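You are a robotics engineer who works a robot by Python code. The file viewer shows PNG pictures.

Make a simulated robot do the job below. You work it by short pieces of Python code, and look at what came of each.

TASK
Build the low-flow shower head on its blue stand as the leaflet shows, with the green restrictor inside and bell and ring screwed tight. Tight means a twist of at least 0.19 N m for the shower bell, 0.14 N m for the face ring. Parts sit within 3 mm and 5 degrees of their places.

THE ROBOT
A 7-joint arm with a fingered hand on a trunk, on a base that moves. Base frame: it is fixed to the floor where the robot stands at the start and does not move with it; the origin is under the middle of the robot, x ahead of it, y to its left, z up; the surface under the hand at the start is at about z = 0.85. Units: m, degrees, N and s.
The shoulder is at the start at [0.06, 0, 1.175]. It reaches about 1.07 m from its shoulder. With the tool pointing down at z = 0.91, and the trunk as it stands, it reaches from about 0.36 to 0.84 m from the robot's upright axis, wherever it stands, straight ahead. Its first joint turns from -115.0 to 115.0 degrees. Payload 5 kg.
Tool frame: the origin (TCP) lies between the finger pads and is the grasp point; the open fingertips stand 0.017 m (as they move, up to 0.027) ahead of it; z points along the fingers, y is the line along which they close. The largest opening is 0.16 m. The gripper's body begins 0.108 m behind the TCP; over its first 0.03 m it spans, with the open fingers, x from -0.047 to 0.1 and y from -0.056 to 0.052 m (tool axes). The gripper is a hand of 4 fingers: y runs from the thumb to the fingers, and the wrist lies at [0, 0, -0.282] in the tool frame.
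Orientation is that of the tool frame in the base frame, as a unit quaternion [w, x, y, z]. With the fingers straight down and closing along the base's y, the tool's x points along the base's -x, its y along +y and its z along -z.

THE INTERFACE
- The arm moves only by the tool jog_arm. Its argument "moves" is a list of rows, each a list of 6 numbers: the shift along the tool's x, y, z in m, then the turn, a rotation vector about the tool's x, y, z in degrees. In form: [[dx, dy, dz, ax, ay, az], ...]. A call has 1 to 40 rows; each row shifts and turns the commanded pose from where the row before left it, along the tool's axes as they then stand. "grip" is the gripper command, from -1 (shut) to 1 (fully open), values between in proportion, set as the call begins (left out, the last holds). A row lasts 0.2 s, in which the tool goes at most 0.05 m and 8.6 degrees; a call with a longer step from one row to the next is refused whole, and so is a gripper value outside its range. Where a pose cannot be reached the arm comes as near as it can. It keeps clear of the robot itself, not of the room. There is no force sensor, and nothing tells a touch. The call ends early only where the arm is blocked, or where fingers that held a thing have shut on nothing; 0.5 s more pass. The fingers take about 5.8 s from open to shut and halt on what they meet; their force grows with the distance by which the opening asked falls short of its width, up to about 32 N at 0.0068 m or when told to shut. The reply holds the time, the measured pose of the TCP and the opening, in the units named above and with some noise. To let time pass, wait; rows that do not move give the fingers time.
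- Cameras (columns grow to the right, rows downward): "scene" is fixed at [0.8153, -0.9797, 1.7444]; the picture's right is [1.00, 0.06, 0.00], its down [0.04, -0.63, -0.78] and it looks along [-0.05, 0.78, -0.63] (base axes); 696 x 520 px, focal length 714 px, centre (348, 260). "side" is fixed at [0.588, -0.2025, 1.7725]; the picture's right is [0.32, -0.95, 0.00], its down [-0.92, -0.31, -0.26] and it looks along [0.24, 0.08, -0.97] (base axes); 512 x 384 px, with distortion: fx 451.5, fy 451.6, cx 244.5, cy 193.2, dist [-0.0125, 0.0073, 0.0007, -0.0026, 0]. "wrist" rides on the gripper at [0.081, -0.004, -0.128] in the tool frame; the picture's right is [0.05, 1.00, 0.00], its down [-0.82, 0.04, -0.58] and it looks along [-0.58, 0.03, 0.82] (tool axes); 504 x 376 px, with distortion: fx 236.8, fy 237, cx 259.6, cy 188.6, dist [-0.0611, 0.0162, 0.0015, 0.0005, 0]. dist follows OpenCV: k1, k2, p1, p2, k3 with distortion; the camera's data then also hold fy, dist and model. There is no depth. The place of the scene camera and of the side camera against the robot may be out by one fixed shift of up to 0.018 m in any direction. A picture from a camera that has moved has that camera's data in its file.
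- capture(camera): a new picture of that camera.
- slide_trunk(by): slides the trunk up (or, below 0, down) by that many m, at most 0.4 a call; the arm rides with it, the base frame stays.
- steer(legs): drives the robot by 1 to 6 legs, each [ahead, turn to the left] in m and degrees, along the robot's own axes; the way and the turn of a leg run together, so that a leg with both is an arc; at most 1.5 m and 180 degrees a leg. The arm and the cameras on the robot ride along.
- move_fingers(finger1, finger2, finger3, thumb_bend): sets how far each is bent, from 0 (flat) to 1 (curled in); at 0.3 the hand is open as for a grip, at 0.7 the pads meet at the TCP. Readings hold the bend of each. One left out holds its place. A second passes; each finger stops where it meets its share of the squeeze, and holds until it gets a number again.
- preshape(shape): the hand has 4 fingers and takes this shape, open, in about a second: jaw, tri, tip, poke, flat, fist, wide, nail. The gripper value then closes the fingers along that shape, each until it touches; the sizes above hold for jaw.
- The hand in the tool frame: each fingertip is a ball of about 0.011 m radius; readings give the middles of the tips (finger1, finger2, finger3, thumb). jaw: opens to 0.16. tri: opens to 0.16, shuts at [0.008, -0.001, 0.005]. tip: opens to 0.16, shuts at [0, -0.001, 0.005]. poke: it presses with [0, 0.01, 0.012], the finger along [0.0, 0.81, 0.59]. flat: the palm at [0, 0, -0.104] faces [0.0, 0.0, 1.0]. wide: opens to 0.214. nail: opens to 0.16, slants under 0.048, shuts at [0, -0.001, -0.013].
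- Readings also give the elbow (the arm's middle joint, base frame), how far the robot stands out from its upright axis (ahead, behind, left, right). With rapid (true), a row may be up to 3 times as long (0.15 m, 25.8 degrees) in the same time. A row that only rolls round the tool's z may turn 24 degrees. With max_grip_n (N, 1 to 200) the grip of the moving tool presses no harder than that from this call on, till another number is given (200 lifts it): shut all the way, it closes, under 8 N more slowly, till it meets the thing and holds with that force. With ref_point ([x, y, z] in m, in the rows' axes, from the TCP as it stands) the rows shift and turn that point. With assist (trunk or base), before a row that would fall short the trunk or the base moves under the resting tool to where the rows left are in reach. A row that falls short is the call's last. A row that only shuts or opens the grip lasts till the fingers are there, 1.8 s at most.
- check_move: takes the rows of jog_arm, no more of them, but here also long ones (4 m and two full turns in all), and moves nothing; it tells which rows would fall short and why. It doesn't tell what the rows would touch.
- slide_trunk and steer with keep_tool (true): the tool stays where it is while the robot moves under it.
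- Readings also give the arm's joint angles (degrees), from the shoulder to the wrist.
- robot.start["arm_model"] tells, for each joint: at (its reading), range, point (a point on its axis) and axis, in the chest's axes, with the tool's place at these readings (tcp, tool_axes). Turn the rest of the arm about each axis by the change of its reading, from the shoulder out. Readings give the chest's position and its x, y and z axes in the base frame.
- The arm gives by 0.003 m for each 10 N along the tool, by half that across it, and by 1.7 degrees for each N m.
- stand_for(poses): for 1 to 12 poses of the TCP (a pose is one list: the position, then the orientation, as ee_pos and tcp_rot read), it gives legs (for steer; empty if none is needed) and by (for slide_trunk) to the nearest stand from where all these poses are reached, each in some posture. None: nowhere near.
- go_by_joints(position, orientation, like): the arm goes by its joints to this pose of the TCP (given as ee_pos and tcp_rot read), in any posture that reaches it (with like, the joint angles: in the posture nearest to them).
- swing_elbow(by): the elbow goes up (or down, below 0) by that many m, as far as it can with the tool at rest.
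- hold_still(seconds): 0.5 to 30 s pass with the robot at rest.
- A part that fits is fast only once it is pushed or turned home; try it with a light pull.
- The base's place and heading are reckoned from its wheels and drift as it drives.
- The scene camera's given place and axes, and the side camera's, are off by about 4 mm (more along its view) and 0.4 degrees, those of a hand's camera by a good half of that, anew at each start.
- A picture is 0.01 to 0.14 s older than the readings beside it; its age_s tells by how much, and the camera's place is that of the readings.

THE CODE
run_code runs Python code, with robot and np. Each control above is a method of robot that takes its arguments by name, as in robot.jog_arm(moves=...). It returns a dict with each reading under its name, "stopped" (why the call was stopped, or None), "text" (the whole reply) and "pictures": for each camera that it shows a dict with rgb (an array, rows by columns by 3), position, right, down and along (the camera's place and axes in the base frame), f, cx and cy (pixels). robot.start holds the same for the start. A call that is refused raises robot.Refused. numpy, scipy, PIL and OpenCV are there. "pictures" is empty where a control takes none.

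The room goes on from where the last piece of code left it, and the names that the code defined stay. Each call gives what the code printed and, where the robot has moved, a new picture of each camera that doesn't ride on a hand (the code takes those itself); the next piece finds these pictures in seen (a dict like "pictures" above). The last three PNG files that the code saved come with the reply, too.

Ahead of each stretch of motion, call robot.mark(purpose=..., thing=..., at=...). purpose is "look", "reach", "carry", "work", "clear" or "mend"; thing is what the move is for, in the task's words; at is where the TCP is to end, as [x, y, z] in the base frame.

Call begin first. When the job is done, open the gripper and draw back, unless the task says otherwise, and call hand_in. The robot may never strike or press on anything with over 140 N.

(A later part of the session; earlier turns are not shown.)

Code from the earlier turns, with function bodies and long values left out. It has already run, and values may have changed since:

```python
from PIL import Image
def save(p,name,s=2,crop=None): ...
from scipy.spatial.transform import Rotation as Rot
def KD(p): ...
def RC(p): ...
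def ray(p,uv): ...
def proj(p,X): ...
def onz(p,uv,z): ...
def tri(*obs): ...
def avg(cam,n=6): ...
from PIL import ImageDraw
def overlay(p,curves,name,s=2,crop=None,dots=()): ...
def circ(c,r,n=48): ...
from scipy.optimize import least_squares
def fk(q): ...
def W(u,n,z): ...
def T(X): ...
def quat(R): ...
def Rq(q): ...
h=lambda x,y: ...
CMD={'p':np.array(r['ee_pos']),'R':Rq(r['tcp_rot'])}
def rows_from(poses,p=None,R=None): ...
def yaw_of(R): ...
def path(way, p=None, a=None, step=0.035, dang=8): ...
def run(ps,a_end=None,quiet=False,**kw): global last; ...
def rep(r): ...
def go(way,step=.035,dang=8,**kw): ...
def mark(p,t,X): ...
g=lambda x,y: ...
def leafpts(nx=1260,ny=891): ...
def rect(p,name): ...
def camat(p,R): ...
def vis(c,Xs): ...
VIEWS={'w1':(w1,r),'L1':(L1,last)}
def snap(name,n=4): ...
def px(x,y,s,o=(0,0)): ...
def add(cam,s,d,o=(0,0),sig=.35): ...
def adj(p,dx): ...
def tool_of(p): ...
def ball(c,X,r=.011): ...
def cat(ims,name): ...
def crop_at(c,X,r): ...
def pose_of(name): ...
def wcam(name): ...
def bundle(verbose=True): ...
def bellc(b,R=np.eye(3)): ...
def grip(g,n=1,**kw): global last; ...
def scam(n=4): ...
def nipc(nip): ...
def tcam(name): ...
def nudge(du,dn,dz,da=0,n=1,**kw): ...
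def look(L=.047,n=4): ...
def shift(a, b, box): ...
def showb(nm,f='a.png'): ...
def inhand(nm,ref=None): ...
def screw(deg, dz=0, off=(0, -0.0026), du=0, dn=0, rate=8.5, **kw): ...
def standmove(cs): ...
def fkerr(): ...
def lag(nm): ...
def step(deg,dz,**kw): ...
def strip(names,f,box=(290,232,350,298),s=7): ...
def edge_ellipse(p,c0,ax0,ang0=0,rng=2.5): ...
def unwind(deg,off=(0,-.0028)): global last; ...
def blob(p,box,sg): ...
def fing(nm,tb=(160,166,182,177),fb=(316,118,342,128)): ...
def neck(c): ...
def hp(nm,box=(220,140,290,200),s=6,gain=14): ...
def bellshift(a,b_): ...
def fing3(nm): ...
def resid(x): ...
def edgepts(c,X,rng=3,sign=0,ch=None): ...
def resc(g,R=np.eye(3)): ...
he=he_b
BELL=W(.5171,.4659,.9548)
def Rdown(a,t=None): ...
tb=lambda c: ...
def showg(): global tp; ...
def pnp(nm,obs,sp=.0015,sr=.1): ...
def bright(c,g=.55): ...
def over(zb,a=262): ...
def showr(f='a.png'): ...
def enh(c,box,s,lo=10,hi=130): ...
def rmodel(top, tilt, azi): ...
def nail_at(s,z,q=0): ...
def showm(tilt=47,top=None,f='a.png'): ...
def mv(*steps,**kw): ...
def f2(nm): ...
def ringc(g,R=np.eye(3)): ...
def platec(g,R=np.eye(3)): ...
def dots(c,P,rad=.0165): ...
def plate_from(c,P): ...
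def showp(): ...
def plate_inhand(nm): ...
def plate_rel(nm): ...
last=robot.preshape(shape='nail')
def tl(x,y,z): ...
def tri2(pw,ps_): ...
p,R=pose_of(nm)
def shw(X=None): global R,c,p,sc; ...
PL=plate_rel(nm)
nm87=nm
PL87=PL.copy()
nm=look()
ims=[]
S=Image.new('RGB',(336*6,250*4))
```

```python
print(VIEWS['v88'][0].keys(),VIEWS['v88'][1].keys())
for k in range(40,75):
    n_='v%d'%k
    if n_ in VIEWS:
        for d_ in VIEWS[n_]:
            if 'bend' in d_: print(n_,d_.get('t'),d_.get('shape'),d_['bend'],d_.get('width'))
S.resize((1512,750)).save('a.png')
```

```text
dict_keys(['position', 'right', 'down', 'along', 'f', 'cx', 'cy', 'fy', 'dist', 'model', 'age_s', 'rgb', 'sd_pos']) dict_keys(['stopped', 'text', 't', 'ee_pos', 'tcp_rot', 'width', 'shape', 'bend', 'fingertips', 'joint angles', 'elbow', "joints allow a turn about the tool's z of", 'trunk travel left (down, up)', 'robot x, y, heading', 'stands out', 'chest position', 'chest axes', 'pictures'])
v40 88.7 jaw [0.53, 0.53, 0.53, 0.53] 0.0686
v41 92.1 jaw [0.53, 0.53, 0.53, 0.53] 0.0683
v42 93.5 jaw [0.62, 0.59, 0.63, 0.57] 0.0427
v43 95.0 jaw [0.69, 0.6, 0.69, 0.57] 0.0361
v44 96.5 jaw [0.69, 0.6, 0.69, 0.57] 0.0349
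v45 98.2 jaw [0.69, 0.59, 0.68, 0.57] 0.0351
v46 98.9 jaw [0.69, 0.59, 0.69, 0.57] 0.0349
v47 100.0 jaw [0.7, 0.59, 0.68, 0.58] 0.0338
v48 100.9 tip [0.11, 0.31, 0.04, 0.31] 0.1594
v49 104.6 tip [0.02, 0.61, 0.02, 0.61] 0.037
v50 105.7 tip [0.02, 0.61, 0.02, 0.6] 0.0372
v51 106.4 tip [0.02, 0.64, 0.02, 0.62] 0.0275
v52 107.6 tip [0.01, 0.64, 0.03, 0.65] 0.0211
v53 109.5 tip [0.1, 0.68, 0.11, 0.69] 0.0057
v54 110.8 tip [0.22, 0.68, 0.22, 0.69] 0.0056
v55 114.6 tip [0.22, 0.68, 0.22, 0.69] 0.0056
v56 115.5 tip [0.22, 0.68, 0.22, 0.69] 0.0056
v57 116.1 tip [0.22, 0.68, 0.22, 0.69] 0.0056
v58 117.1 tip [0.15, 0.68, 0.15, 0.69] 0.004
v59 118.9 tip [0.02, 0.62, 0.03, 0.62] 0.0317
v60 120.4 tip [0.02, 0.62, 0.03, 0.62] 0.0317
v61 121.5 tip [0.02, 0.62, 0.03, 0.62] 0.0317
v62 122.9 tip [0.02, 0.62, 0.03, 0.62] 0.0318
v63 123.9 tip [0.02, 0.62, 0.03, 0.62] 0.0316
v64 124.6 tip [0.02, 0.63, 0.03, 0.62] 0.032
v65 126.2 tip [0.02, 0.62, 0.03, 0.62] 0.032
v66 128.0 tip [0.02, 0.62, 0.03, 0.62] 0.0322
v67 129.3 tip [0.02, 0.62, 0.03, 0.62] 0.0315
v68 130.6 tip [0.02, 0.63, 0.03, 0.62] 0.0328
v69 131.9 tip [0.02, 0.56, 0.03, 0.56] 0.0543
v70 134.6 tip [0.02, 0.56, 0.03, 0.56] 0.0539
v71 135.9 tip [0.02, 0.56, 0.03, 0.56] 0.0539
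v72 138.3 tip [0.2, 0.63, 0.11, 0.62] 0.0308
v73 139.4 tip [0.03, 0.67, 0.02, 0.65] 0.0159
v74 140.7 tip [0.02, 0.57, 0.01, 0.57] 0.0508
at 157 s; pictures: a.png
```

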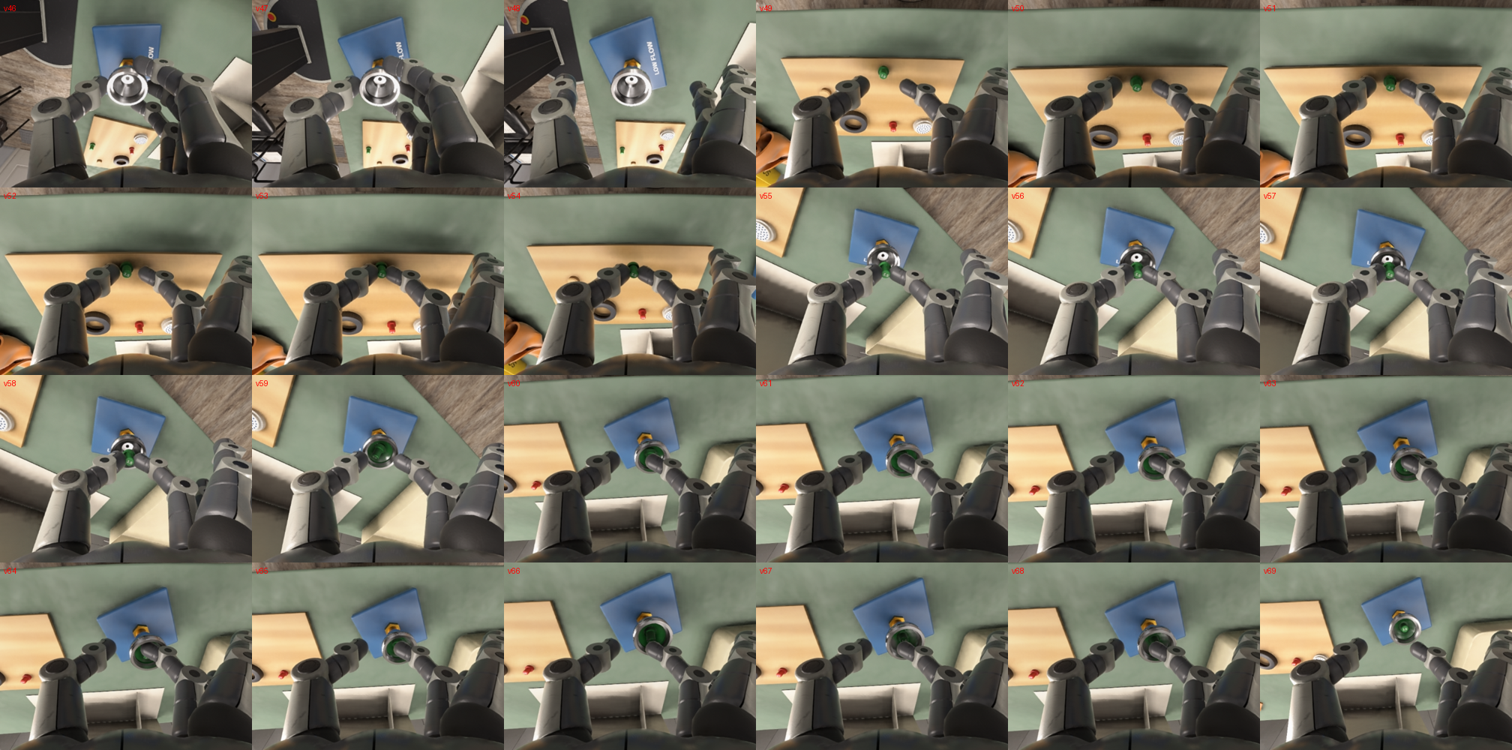

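```python
c87=tcam(nm87); p87,R87=pose_of(nm87); P87=R87.T@(PL87-p87); n87=R87.T@np.array([0,0,1.])
def onplane(cam,q,P,n):
    a=onz(cam,q,0.); o=np.array(cam['position']); d=a-o
    return o+d*((P-o)@n)/(d@n)
D87=dots(c87,P87); M87=np.array([onplane(c87,q,P87,n87) for q in D87]); print(len(M87),M87.mean(0)*1e3)
def inhand(nm):
    cam=tcam(nm); D=dots(cam,P87); x=np.zeros(6); m=M87.mean(0)
    mod=lambda x: proj(cam,Rot.from_rotvec(x[3:]).apply(M87-m)+m+x[:3])
    off=D.mean(0)-mod(x).mean(0) if len(D)==len(M87) else 0
    for it in range(3):
        dd=np.linalg.norm(D[:,None]-(mod(x)+(off if it==0 else 0))[None],axis=2); j=dd.argmin(1); ok=dd.min(1)<3
        r=least_squares(lambda x:(mod(x)[j[ok]]-D[ok]).ravel(),x,x_scale=[1e-3]*3+[1e-2]*3); x=r.x
    Rp=Rot.from_rotvec(x[3:]); top=m+x[:3]; nn=Rp.apply(n87); bot=top-0.015*nn
    p,R=pose_of(nm)
    print('inhand',ok.sum(),round(r.fun.std(),2),'top',np.round(top*1e3,2),'bot',np.round(bot*1e3,2),'rot',np.round(np.degrees(x[3:]),1),'bot T',T(p+R@bot))
    return top,bot
top,bot=inhand(nm)
PH=np.r_[BELL[:2],0]-Rdown(255)@np.r_[bot[:2],0]
p0=CMD['p'].copy()
way=[(np.r_[p0[:2]+(PH-p0)[:2]*.03,.915],255,.015),(np.r_[p0[:2]+(PH-p0)[:2]*.2,.975],255,.025),(np.r_[p0[:2]+(PH-p0)[:2]*.42,.998],255,.025),(np.r_[p0[:2]+(PH-p0)[:2]*.9,.998],255,.025),(np.r_[PH[:2],.985],255,.012)]
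go(way)
print(last['stopped'])
nm=look(); top,bot=inhand(nm); shw(bellc(BELL))
```

```text
36 [  1.1038  -1.0425 -11.0691]
inhand 36 0.06 top [  1.37  -0.68 -11.13] bot [ 1.59 -1.04  3.87] rot [ 1.2  0.8 -0.3] bot T [0.7304 0.5805 0.8684]
t 160.9 T [0.5148 0.4681 0.986 ] err mm [-0.6  1.3  1. ] rot err [0.   0.   0.21] w 0.0338 bend [0.24, 0.67, 0.24, 0.5] q [-8.3, 15.6, 7.9, 123.3, -15.7, 48.1, -108.8]
None
v89 tcp [0.5156 0.4683 0.986 ] err [0.2 1.4 1. ] [-0.01 -0.01  0.14] mouth-nip [ 1.7  3.8 22. ] [[0.0304, 0.0973, 0.0041], [-0.0004, 0.0274, -0.0123], [-0.0297, 0.0973, 0.0044], [0.0001, -0.0308, -0.0138]]
inhand 36 0.07 top [  1.36  -0.65 -11.07] bot [ 1.68 -0.96  3.92] rot [ 1.   1.1 -0.3] bot T [0.5172 0.4672 0.982 ]
at 161 s; pictures: scene, side, a.png
```

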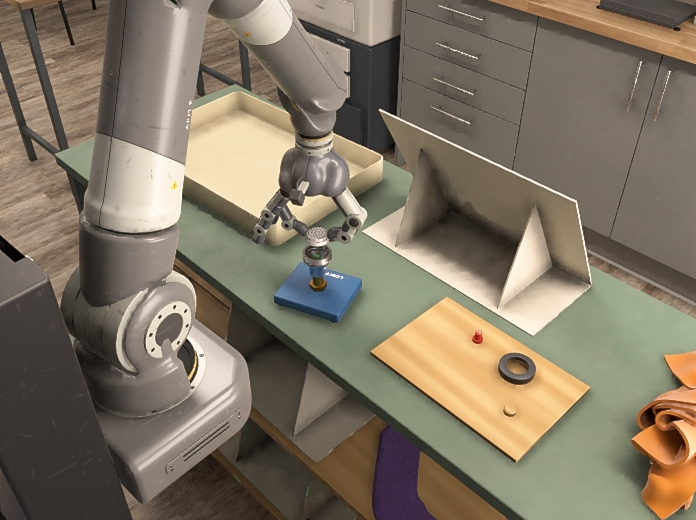

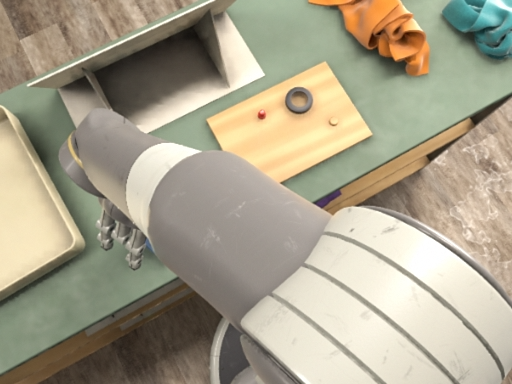

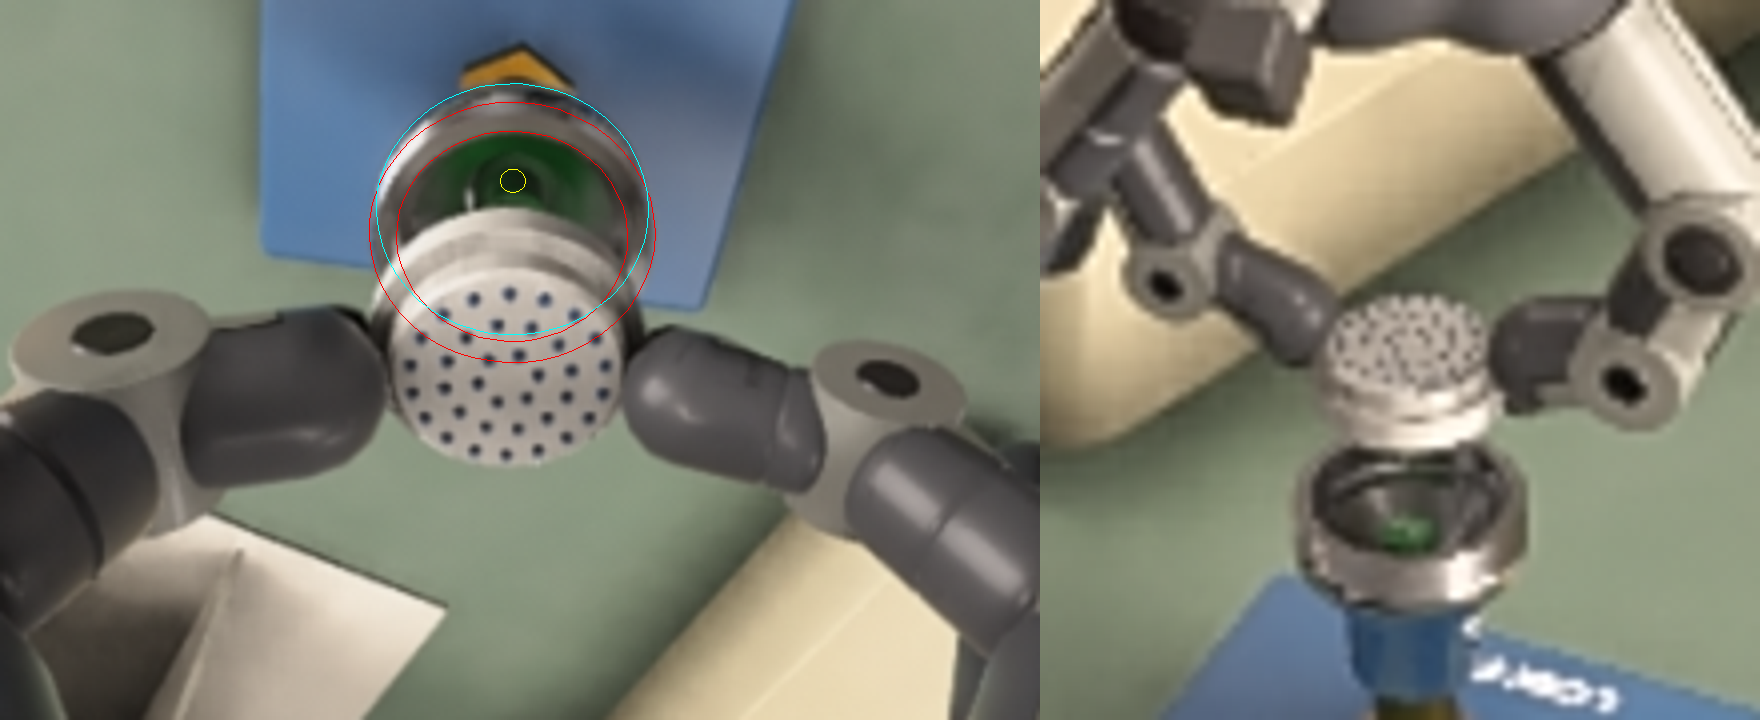

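```python
nm89=nm
nudge(0.3,-0.7,-23,n=3)
nm=look(); top,bot=inhand(nm); shw(bellc(BELL))
c=adj(wcam(nm),he)
PT=p+R@top
cat([overlay(c,[],'b.png',s=8,crop=(200,110,315,220)),overlay(c,bellc(BELL)+platec(PT),'b.png',s=8,crop=(200,110,315,220))],'b.png')
```

```text
t 162.0 T [0.5162 0.4648 0.9625] err mm [ 0.4 -1.3  0.5] rot err [-0.16  0.02  0.21] w 0.0338 bend [0.24, 0.67, 0.24, 0.5] q [-8.4, 18.0, 7.8, 124.3, -15.2, 44.0, -107.0]
v90 tcp [0.5159 0.4654 0.9619] err [ 0.1 -0.8 -0.1] [-0.14  0.02  0.16] mouth-nip [ 1.8  0.8 -2. ] [[0.0304, 0.0973, 0.0041], [-0.0004, 0.0274, -0.0123], [-0.0297, 0.0973, 0.0044], [0.0001, -0.0308, -0.0138]]
inhand 36 0.07 top [  1.38  -0.66 -11.1 ] bot [ 1.71 -0.98  3.9 ] rot [ 1.1  1.2 -0.3] bot T [0.5175 0.4643 0.958 ]
at 162 s; pictures: scene, side, a.png, b.png
```

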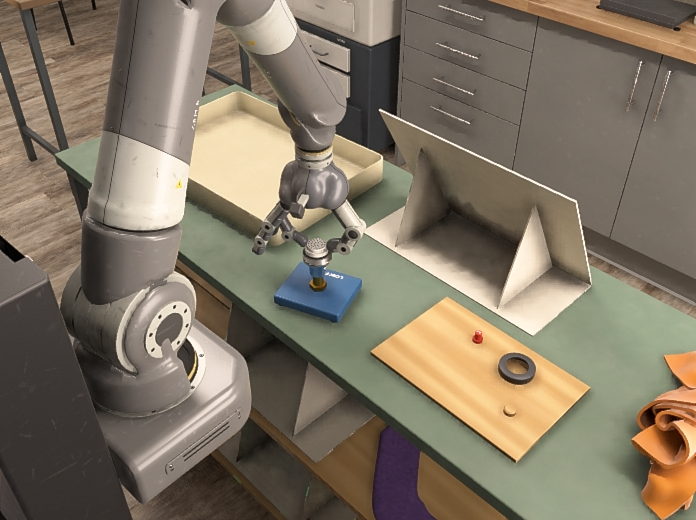

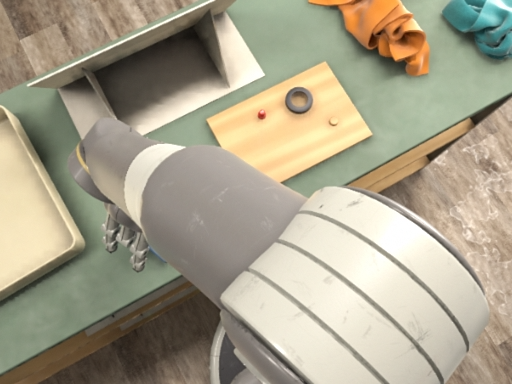

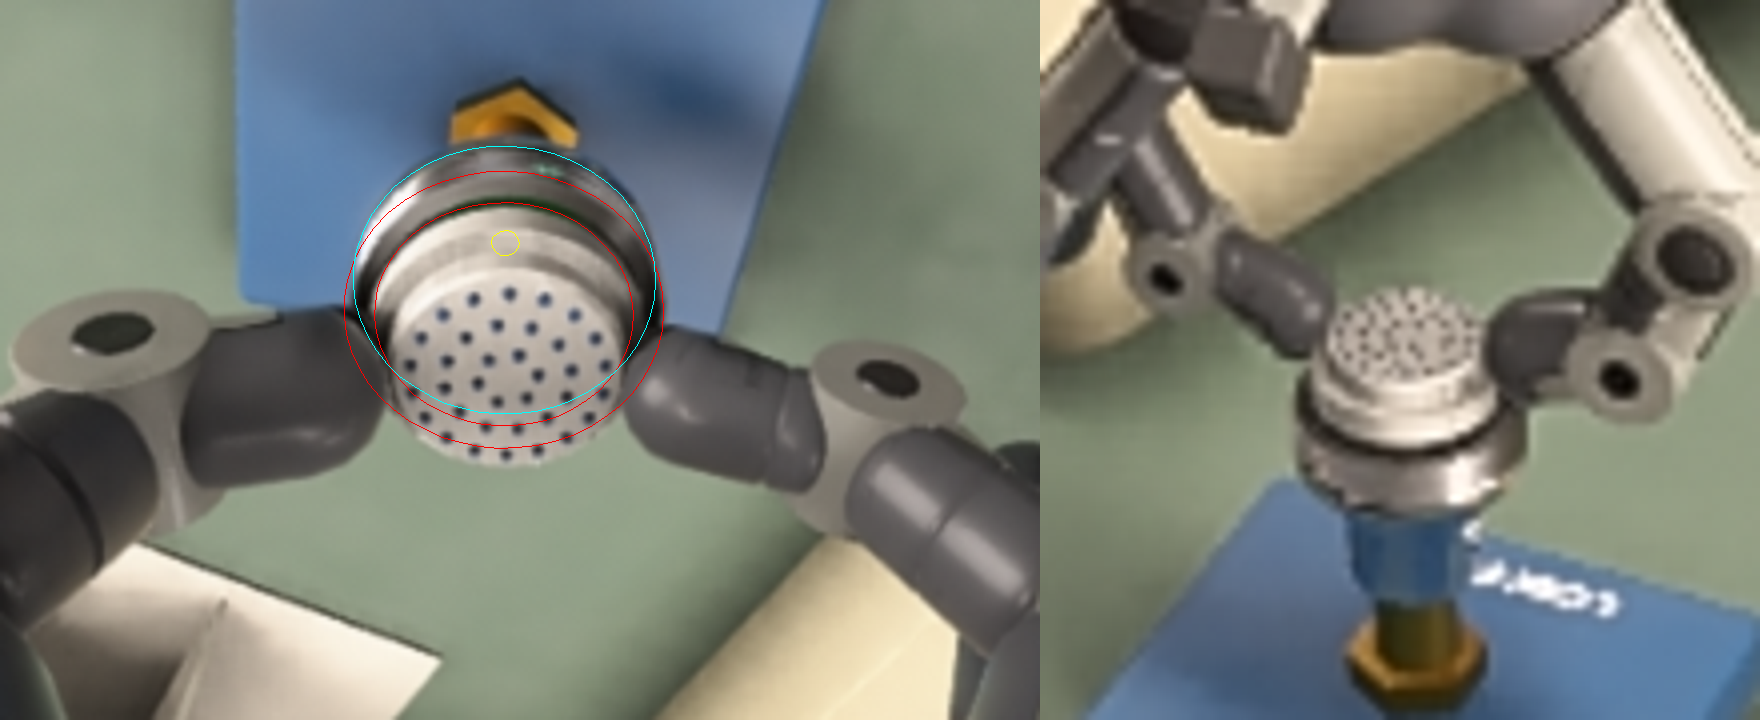

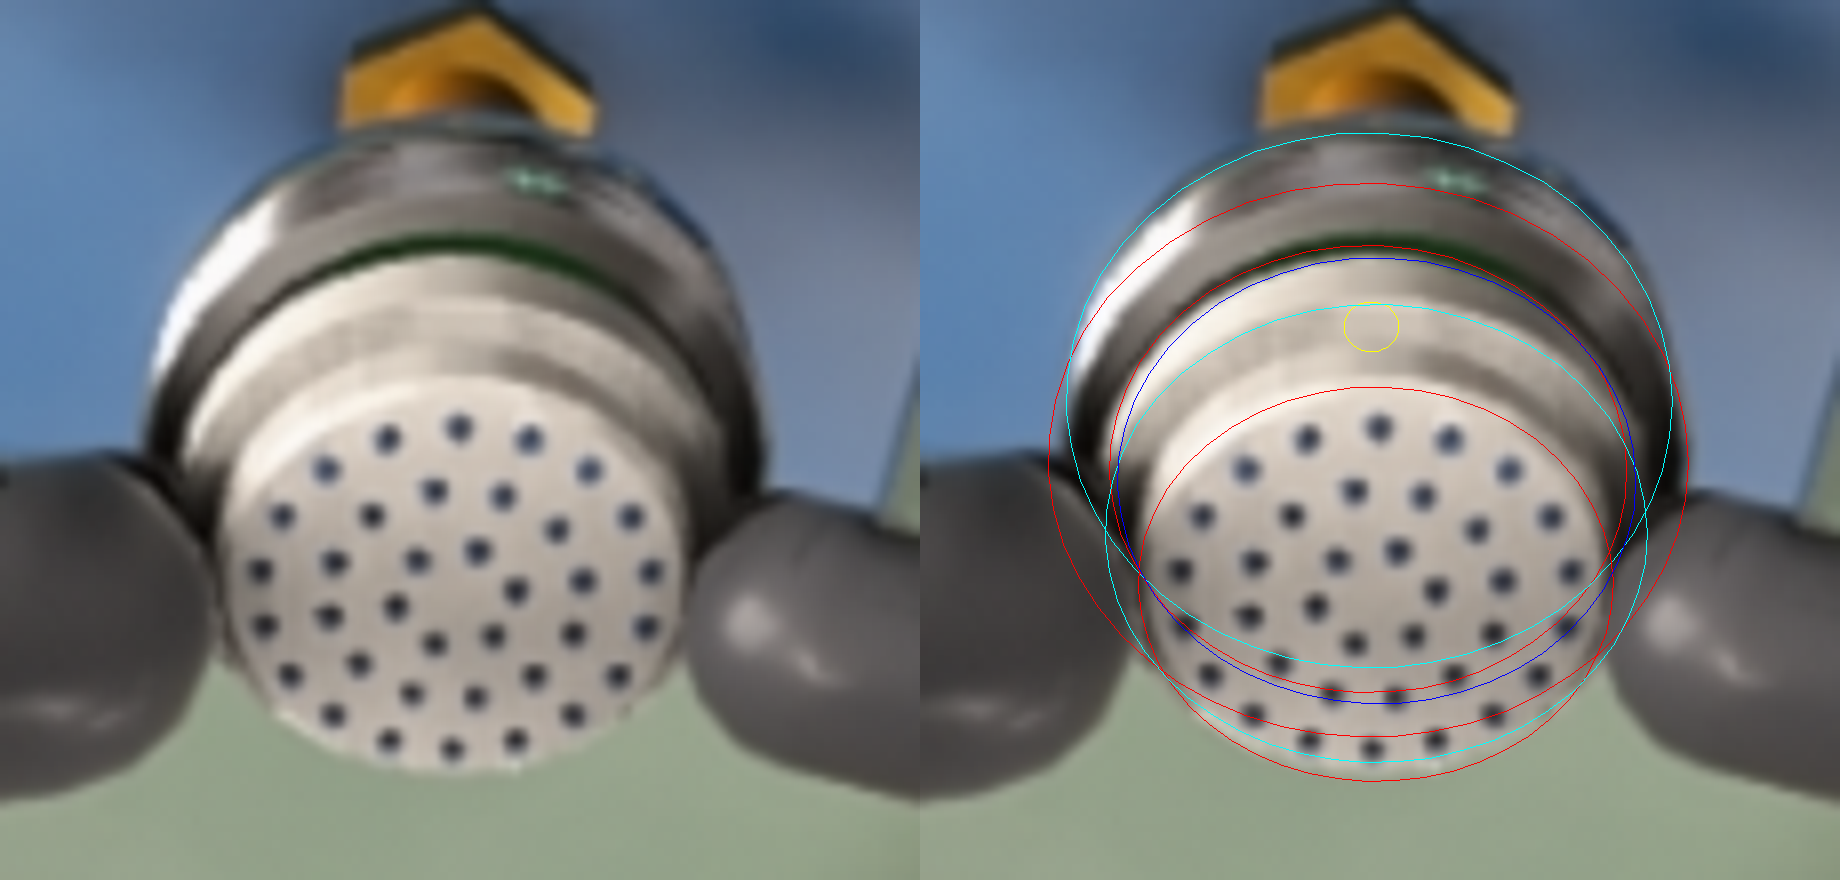

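```python
from scipy import ndimage as ndi
def polar(nm,cen,z,rs,angs,cam=None):
    cam=cam or tcam(nm); im=cam['rgb'].astype(float)
    out=np.zeros((len(rs),len(angs),3))
    for i,r in enumerate(rs):
        P=np.c_[cen[0]+r*np.cos(angs),cen[1]+r*np.sin(angs),np.full(len(angs),z)]
        q=proj(cam,P)
        for k in range(3): out[i,:,k]=ndi.map_coordinates(im[...,k],[q[:,1],q[:,0]],order=3)
    return out
def showpolar(nm,cen,z,r0=.015,r1=.032,a0=-110,a1=110,name='a.png',gam=.6):
    rs=np.linspace(r1,r0,int(round((r1-r0)*1e3*30))+1); an=np.radians(np.linspace(a0,a1,(a1-a0)*6+1))
    o=np.clip(polar(nm,cen,z,rs,an),0,255); im=Image.fromarray((255*(o/255)**gam).astype(np.uint8)); d=ImageDraw.Draw(im)
    for r in range(int(round(r0*1e3)),int(round(r1*1e3))+1):
        y=(r1*1e3-r)*30
        for a in range(a0-a0%30+30,a1,30): d.line([( (a-a0)*6-5,y),((a-a0)*6+5,y)],fill='red')
        d.text((2,y-5),str(r),fill='yellow')
    for a in range(a0-a0%30+30,a1,30): d.text(((a-a0)*6,2),str(a),fill='yellow')
    im.save(name); return im
nm90=nm
bt_=R.T@(BELL-p); print(bt_*1e3)
showpolar(nm,bot,bt_[2],name='a.png'); showpolar(nm,bot,bot[2],name='b.png')
p9,R9=pose_of(nm89); b9=R9.T@(BELL-p9); print(b9*1e3); showpolar(nm89,b9,b9[2],name='c.png')
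```

```text
[ 0.0859 -1.3617  7.1341]
[ 2.8074 -0.2445 31.1651]
at 162 s; pictures: a.png, b.png, c.png
```

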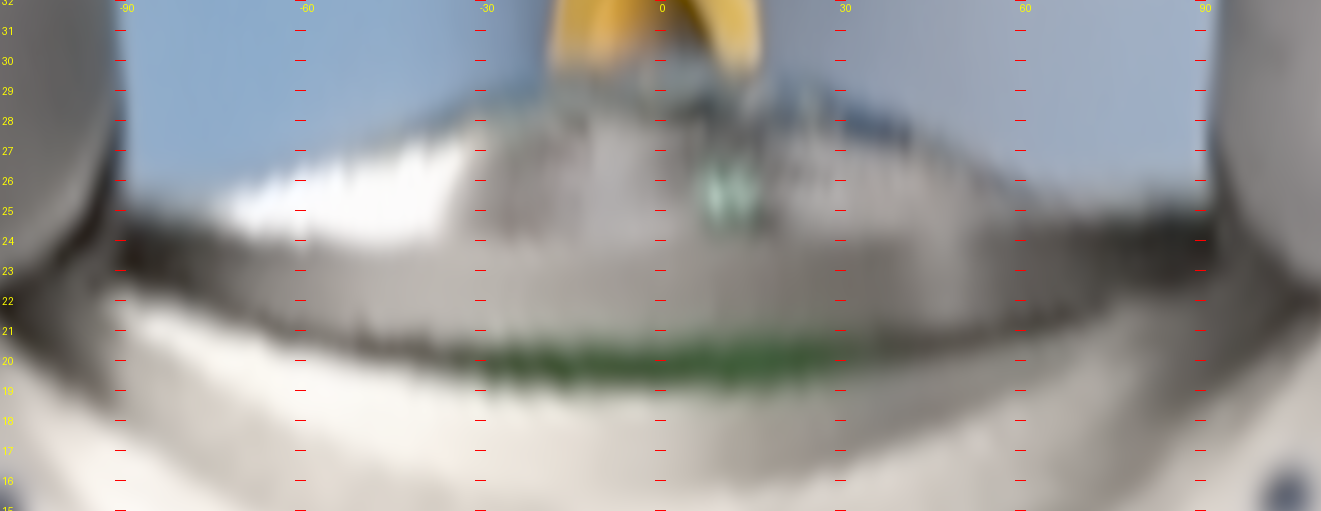

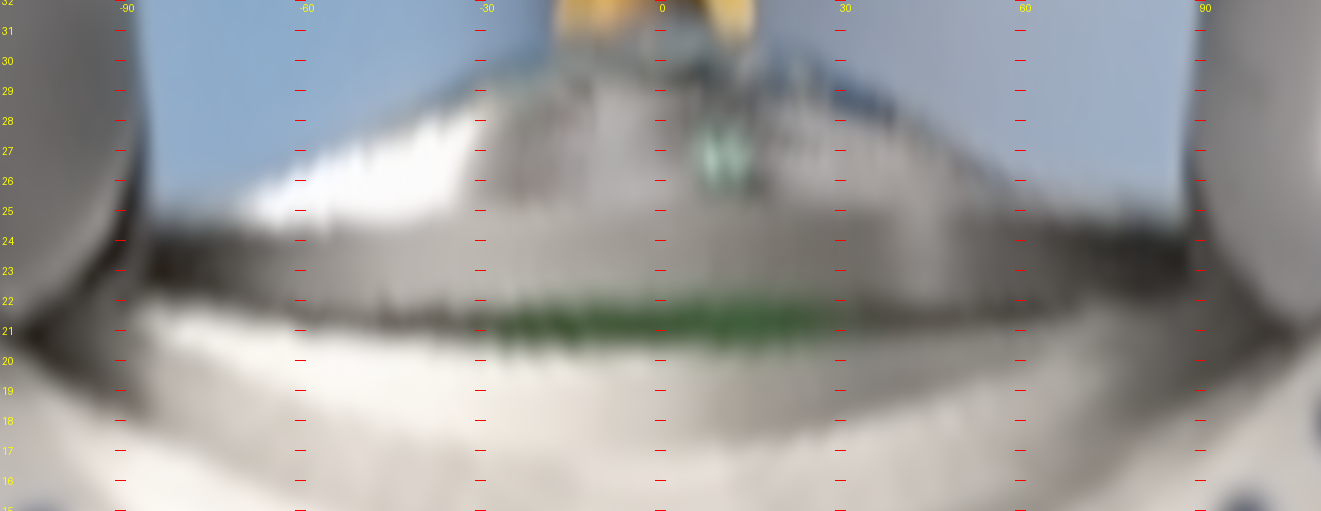

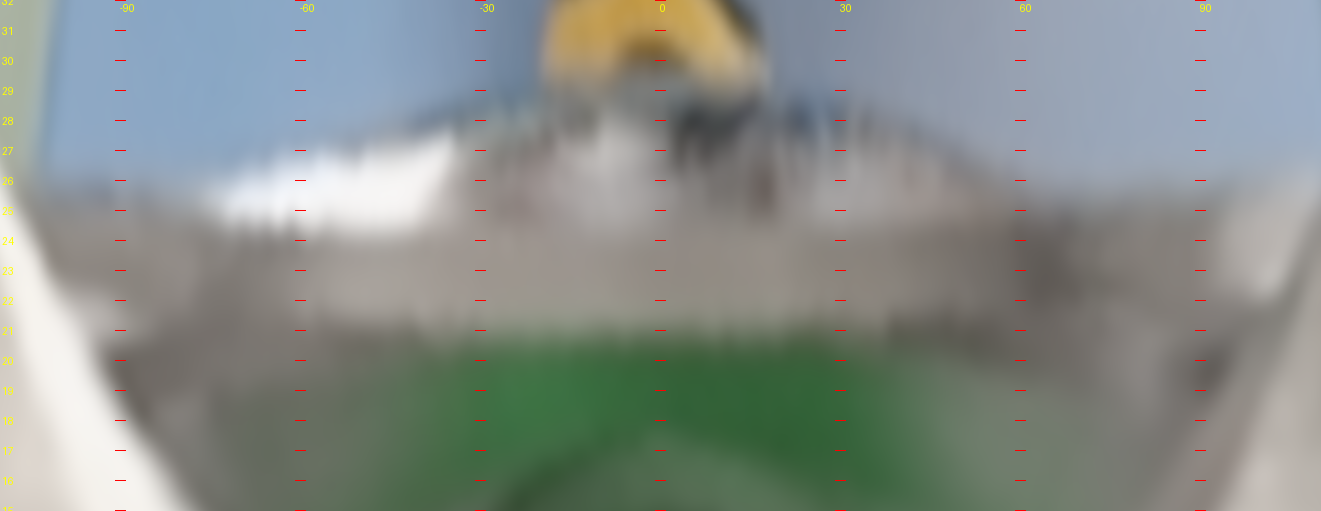

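```python
nudge(-0.2,0.1,-5,n=3)
nm=look(); top,bot=inhand(nm); shw()
bt_=R.T@(BELL-p); print(bt_*1e3)
showpolar(nm,bot,bt_[2],name='b.png')
```

```text
t 162.9 T [0.5156 0.4681 0.9566] err mm [ 0.1  1.9 -0.4] rot err [0.   0.   0.21] w 0.0338 bend [0.24, 0.67, 0.24, 0.5] q [-8.5, 18.8, 7.8, 124.2, -15.2, 43.3, -106.7]
v91 tcp [0.5154 0.4687 0.9569] err [-0.1  2.5 -0.1] [-0.02 -0.01  0.15] mouth-nip [ 1.5  4.3 -7. ] [[0.0304, 0.0973, 0.0041], [-0.0004, 0.0274, -0.0123], [-0.0297, 0.0973, 0.0044], [0.0001, -0.0308, -0.0138]]
inhand 36 0.08 top [  1.57  -0.62 -11.07] bot [ 1.55 -0.93  3.93] rot [ 1.  -0.2 -0.4] bot T [0.517  0.4678 0.953 ]
[ 3.2819 -0.1729  2.1113]
at 163 s; pictures: scene, side, a.png, b.png
```

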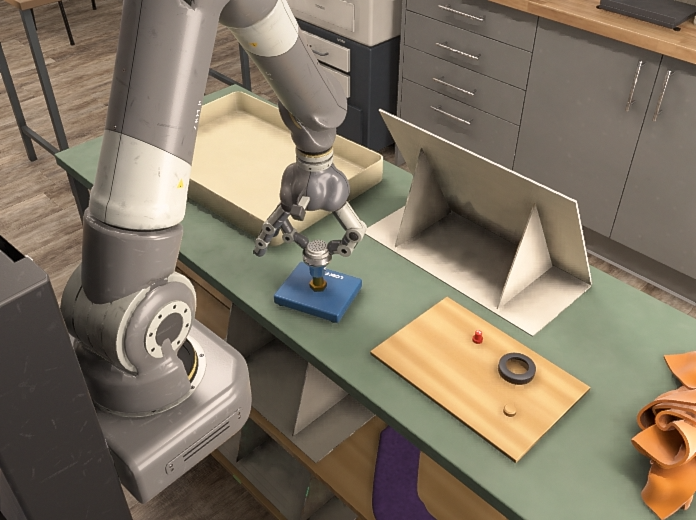

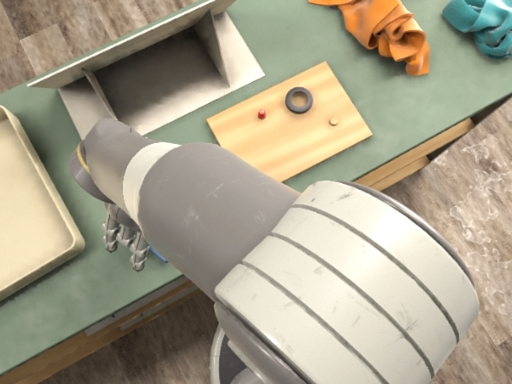

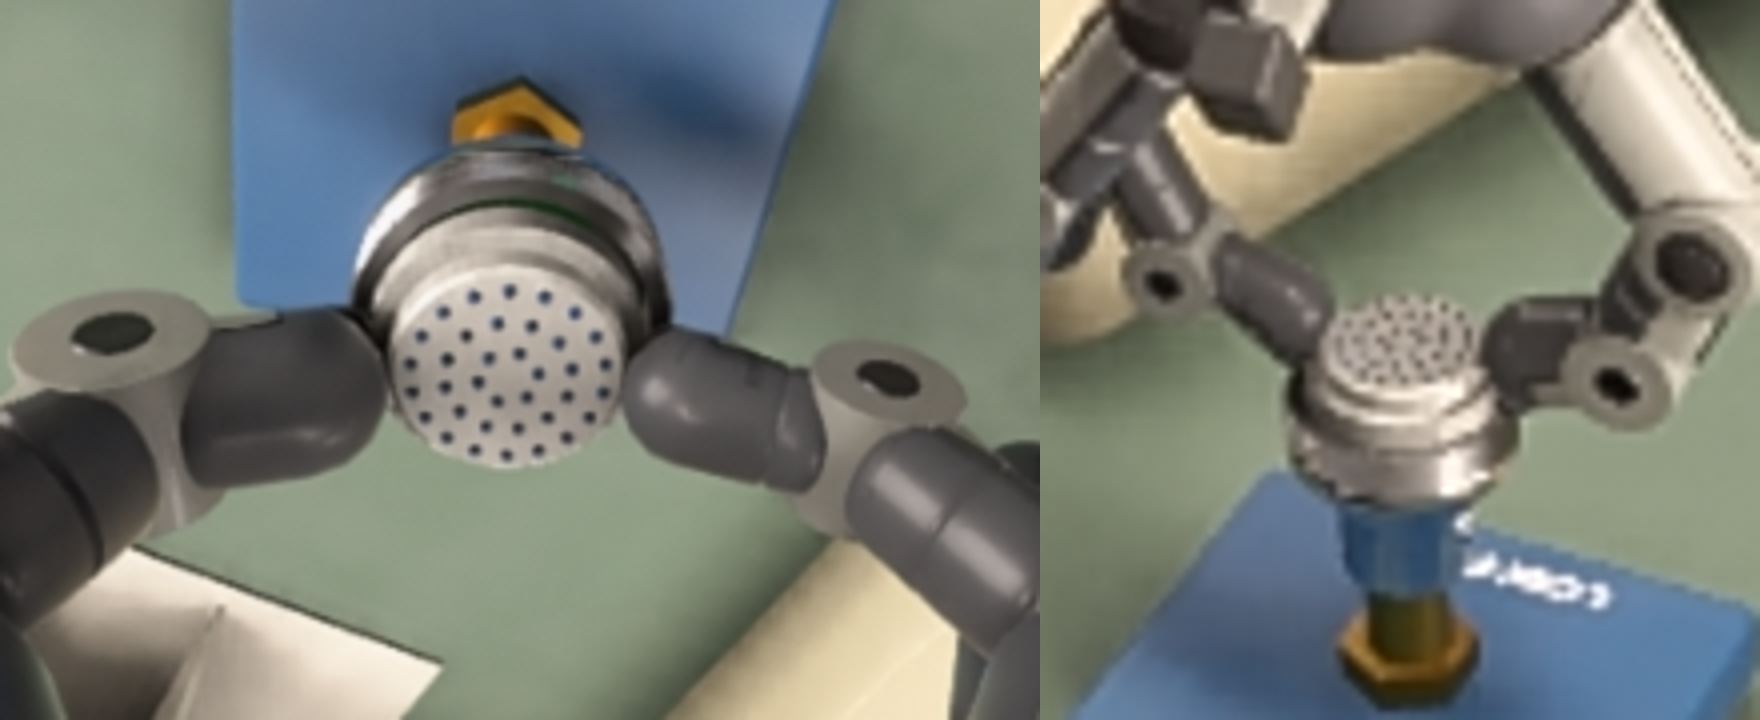

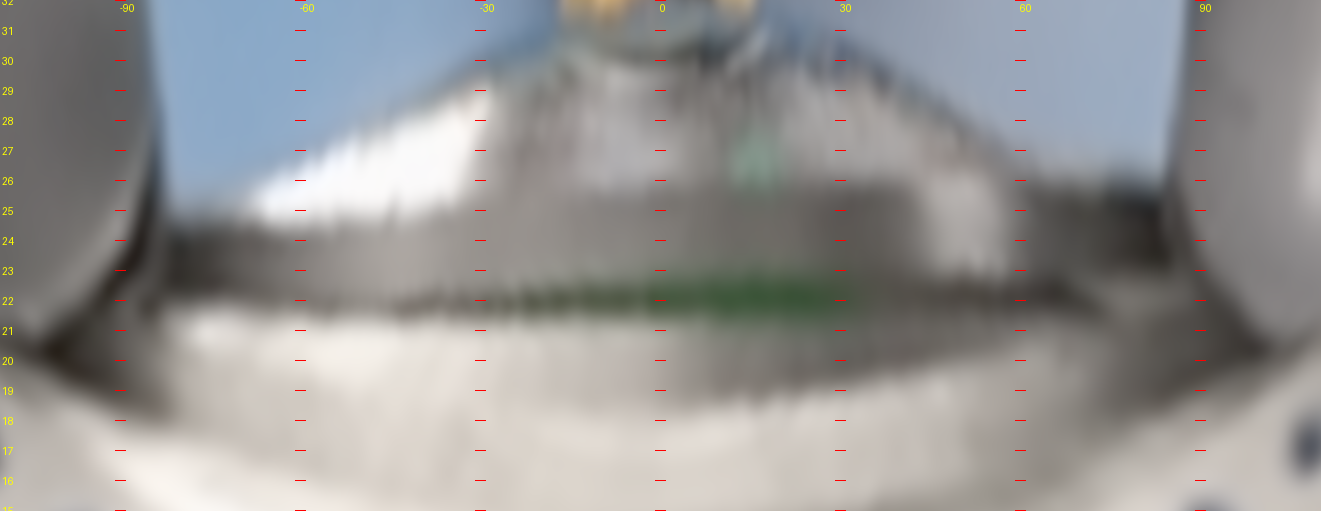

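```python
def tnudge(x,y,z,**kw):
    d=CMD['R']@np.array([x,y,z]); dT=T(d)-T(np.zeros(3)); 
    u=W(1,0,0); n=W(0,1,0); nudge(d@u,d@n,d[2],**kw)
tnudge(0.5,0.35,0.6)
nm=look(); top,bot=inhand(nm); shw()
bt_=R.T@(BELL-p); print(bt_*1e3)
showpolar(nm,bot,bt_[2],name='b.png')
```

```text
t 163.5 T [0.5144 0.467  0.9573] err mm [-1.   1.4  0.9] rot err [-0.09 -0.07  0.21] w 0.0339 bend [0.24, 0.67, 0.24, 0.5] q [-8.6, 18.8, 7.8, 124.3, -15.2, 43.0, -106.4]
v92 tcp [0.5147 0.4673 0.9566] err [-0.8  1.7  0.2] [-0.06 -0.06  0.17] mouth-nip [ 0.7  2.8 -7.3] [[0.0304, 0.0973, 0.0041], [-0.0004, 0.0274, -0.0123], [-0.0297, 0.0973, 0.0044], [0.0001, -0.0308, -0.0138]]
inhand 36 0.09 top [  2.05  -0.79 -10.81] bot [ 1.08 -0.96  4.16] rot [ 0.5 -3.8 -0.4] bot T [0.516  0.4668 0.9524]
[ 2.3673 -1.5133  1.7772]
at 164 s; pictures: scene, side, a.png, b.png
```

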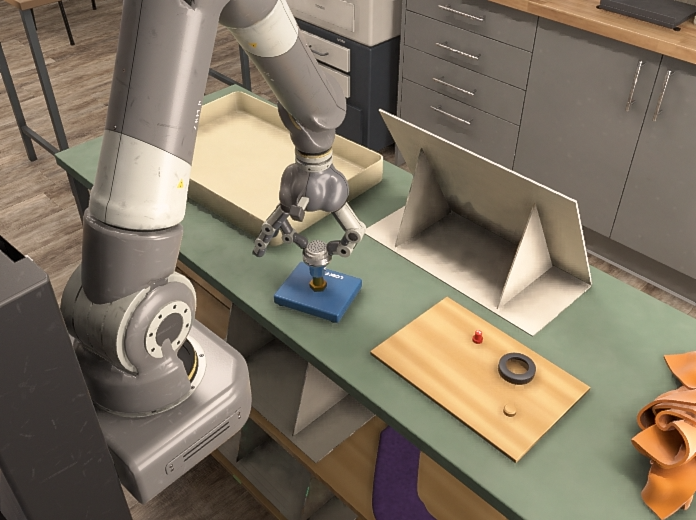

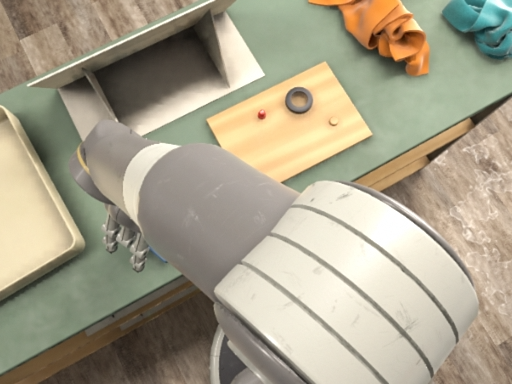

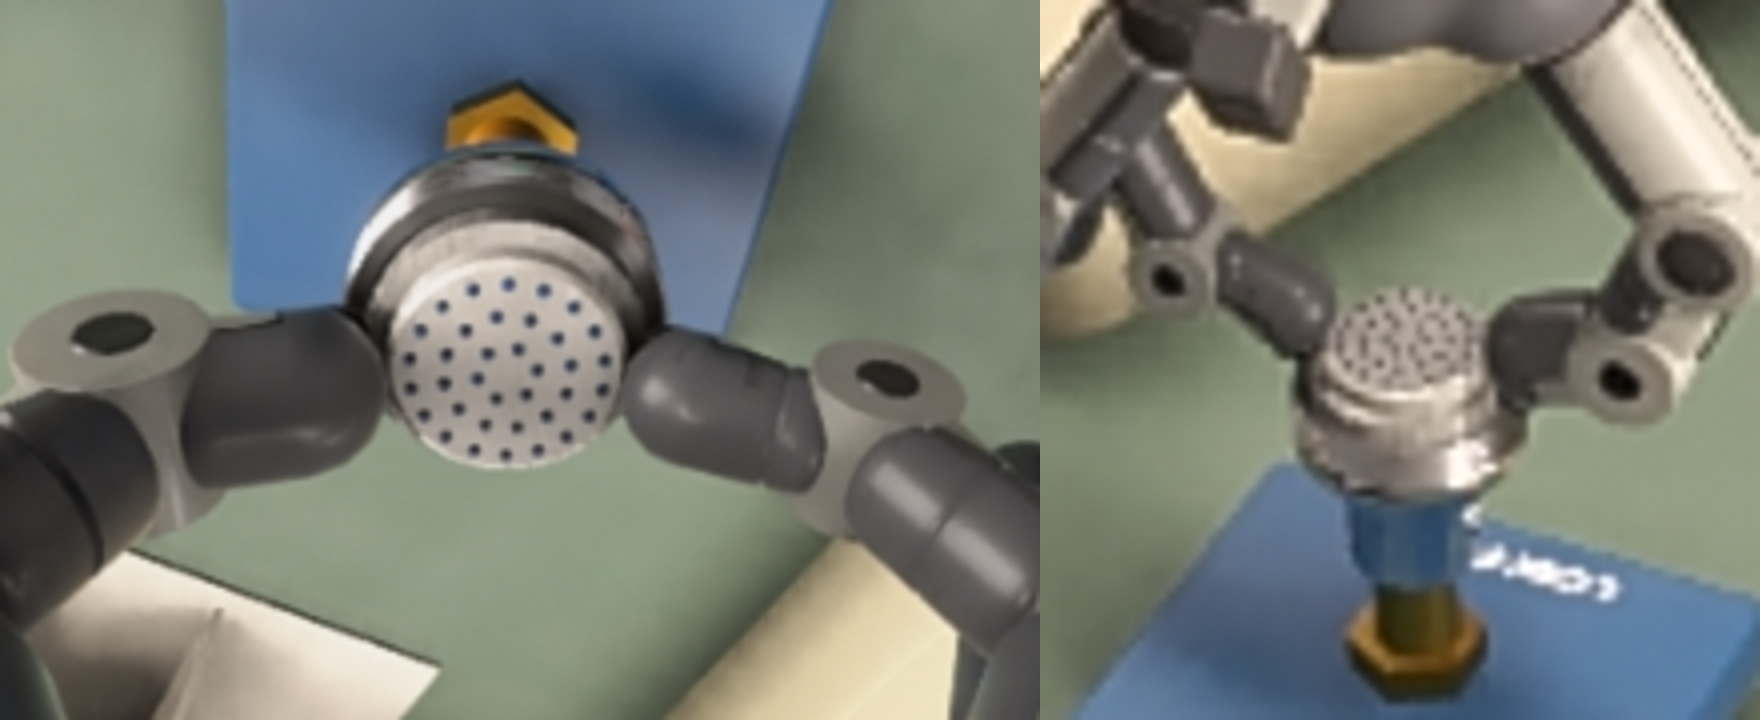

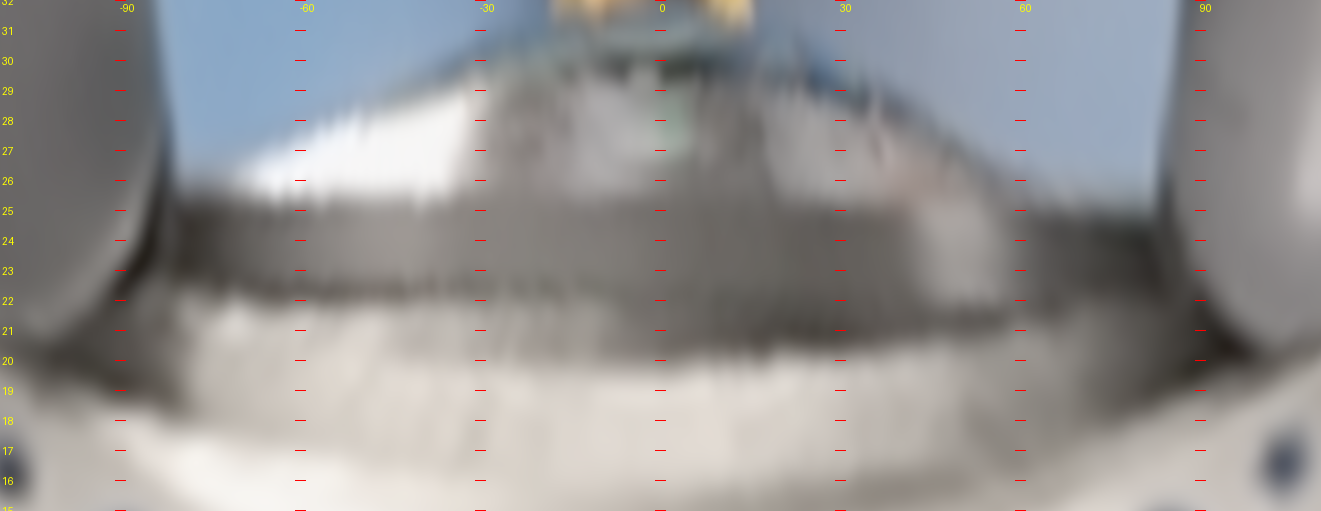

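```python
mark('clear','spray plate',CMD['p'])
grip(-0.45,2)
nm=look(); shw()
c=adj(wcam(nm),he)
cat([overlay(c,[],'b.png',s=8,crop=(200,110,315,220))],'b.png')
```

```text
t 165.0 T [0.514  0.4669 0.9572] err mm [-1.5  1.3  0.8] rot err [-0.16  0.02  0.21] w 0.046 bend [0.03, 0.63, 0.03, 0.46] q [-8.6, 18.8, 7.8, 124.3, -15.2, 43.0, -106.4]
None [[0.03, 0.122, -0.0122], [0.0007, 0.0325, -0.0115], [-0.0297, 0.123, -0.0145], [0.0004, -0.0354, -0.0137]]
v93 tcp [0.5142 0.4672 0.9565] err [-1.2  1.6  0.1] [-0.1   0.    0.16] mouth-nip [ 0.2  2.7 -7.5] [[0.03, 0.122, -0.0122], [0.0007, 0.0325, -0.0115], [-0.0297, 0.123, -0.0145], [0.0004, -0.0354, -0.0137]]
at 165 s; pictures: scene, side, a.png, b.png
```

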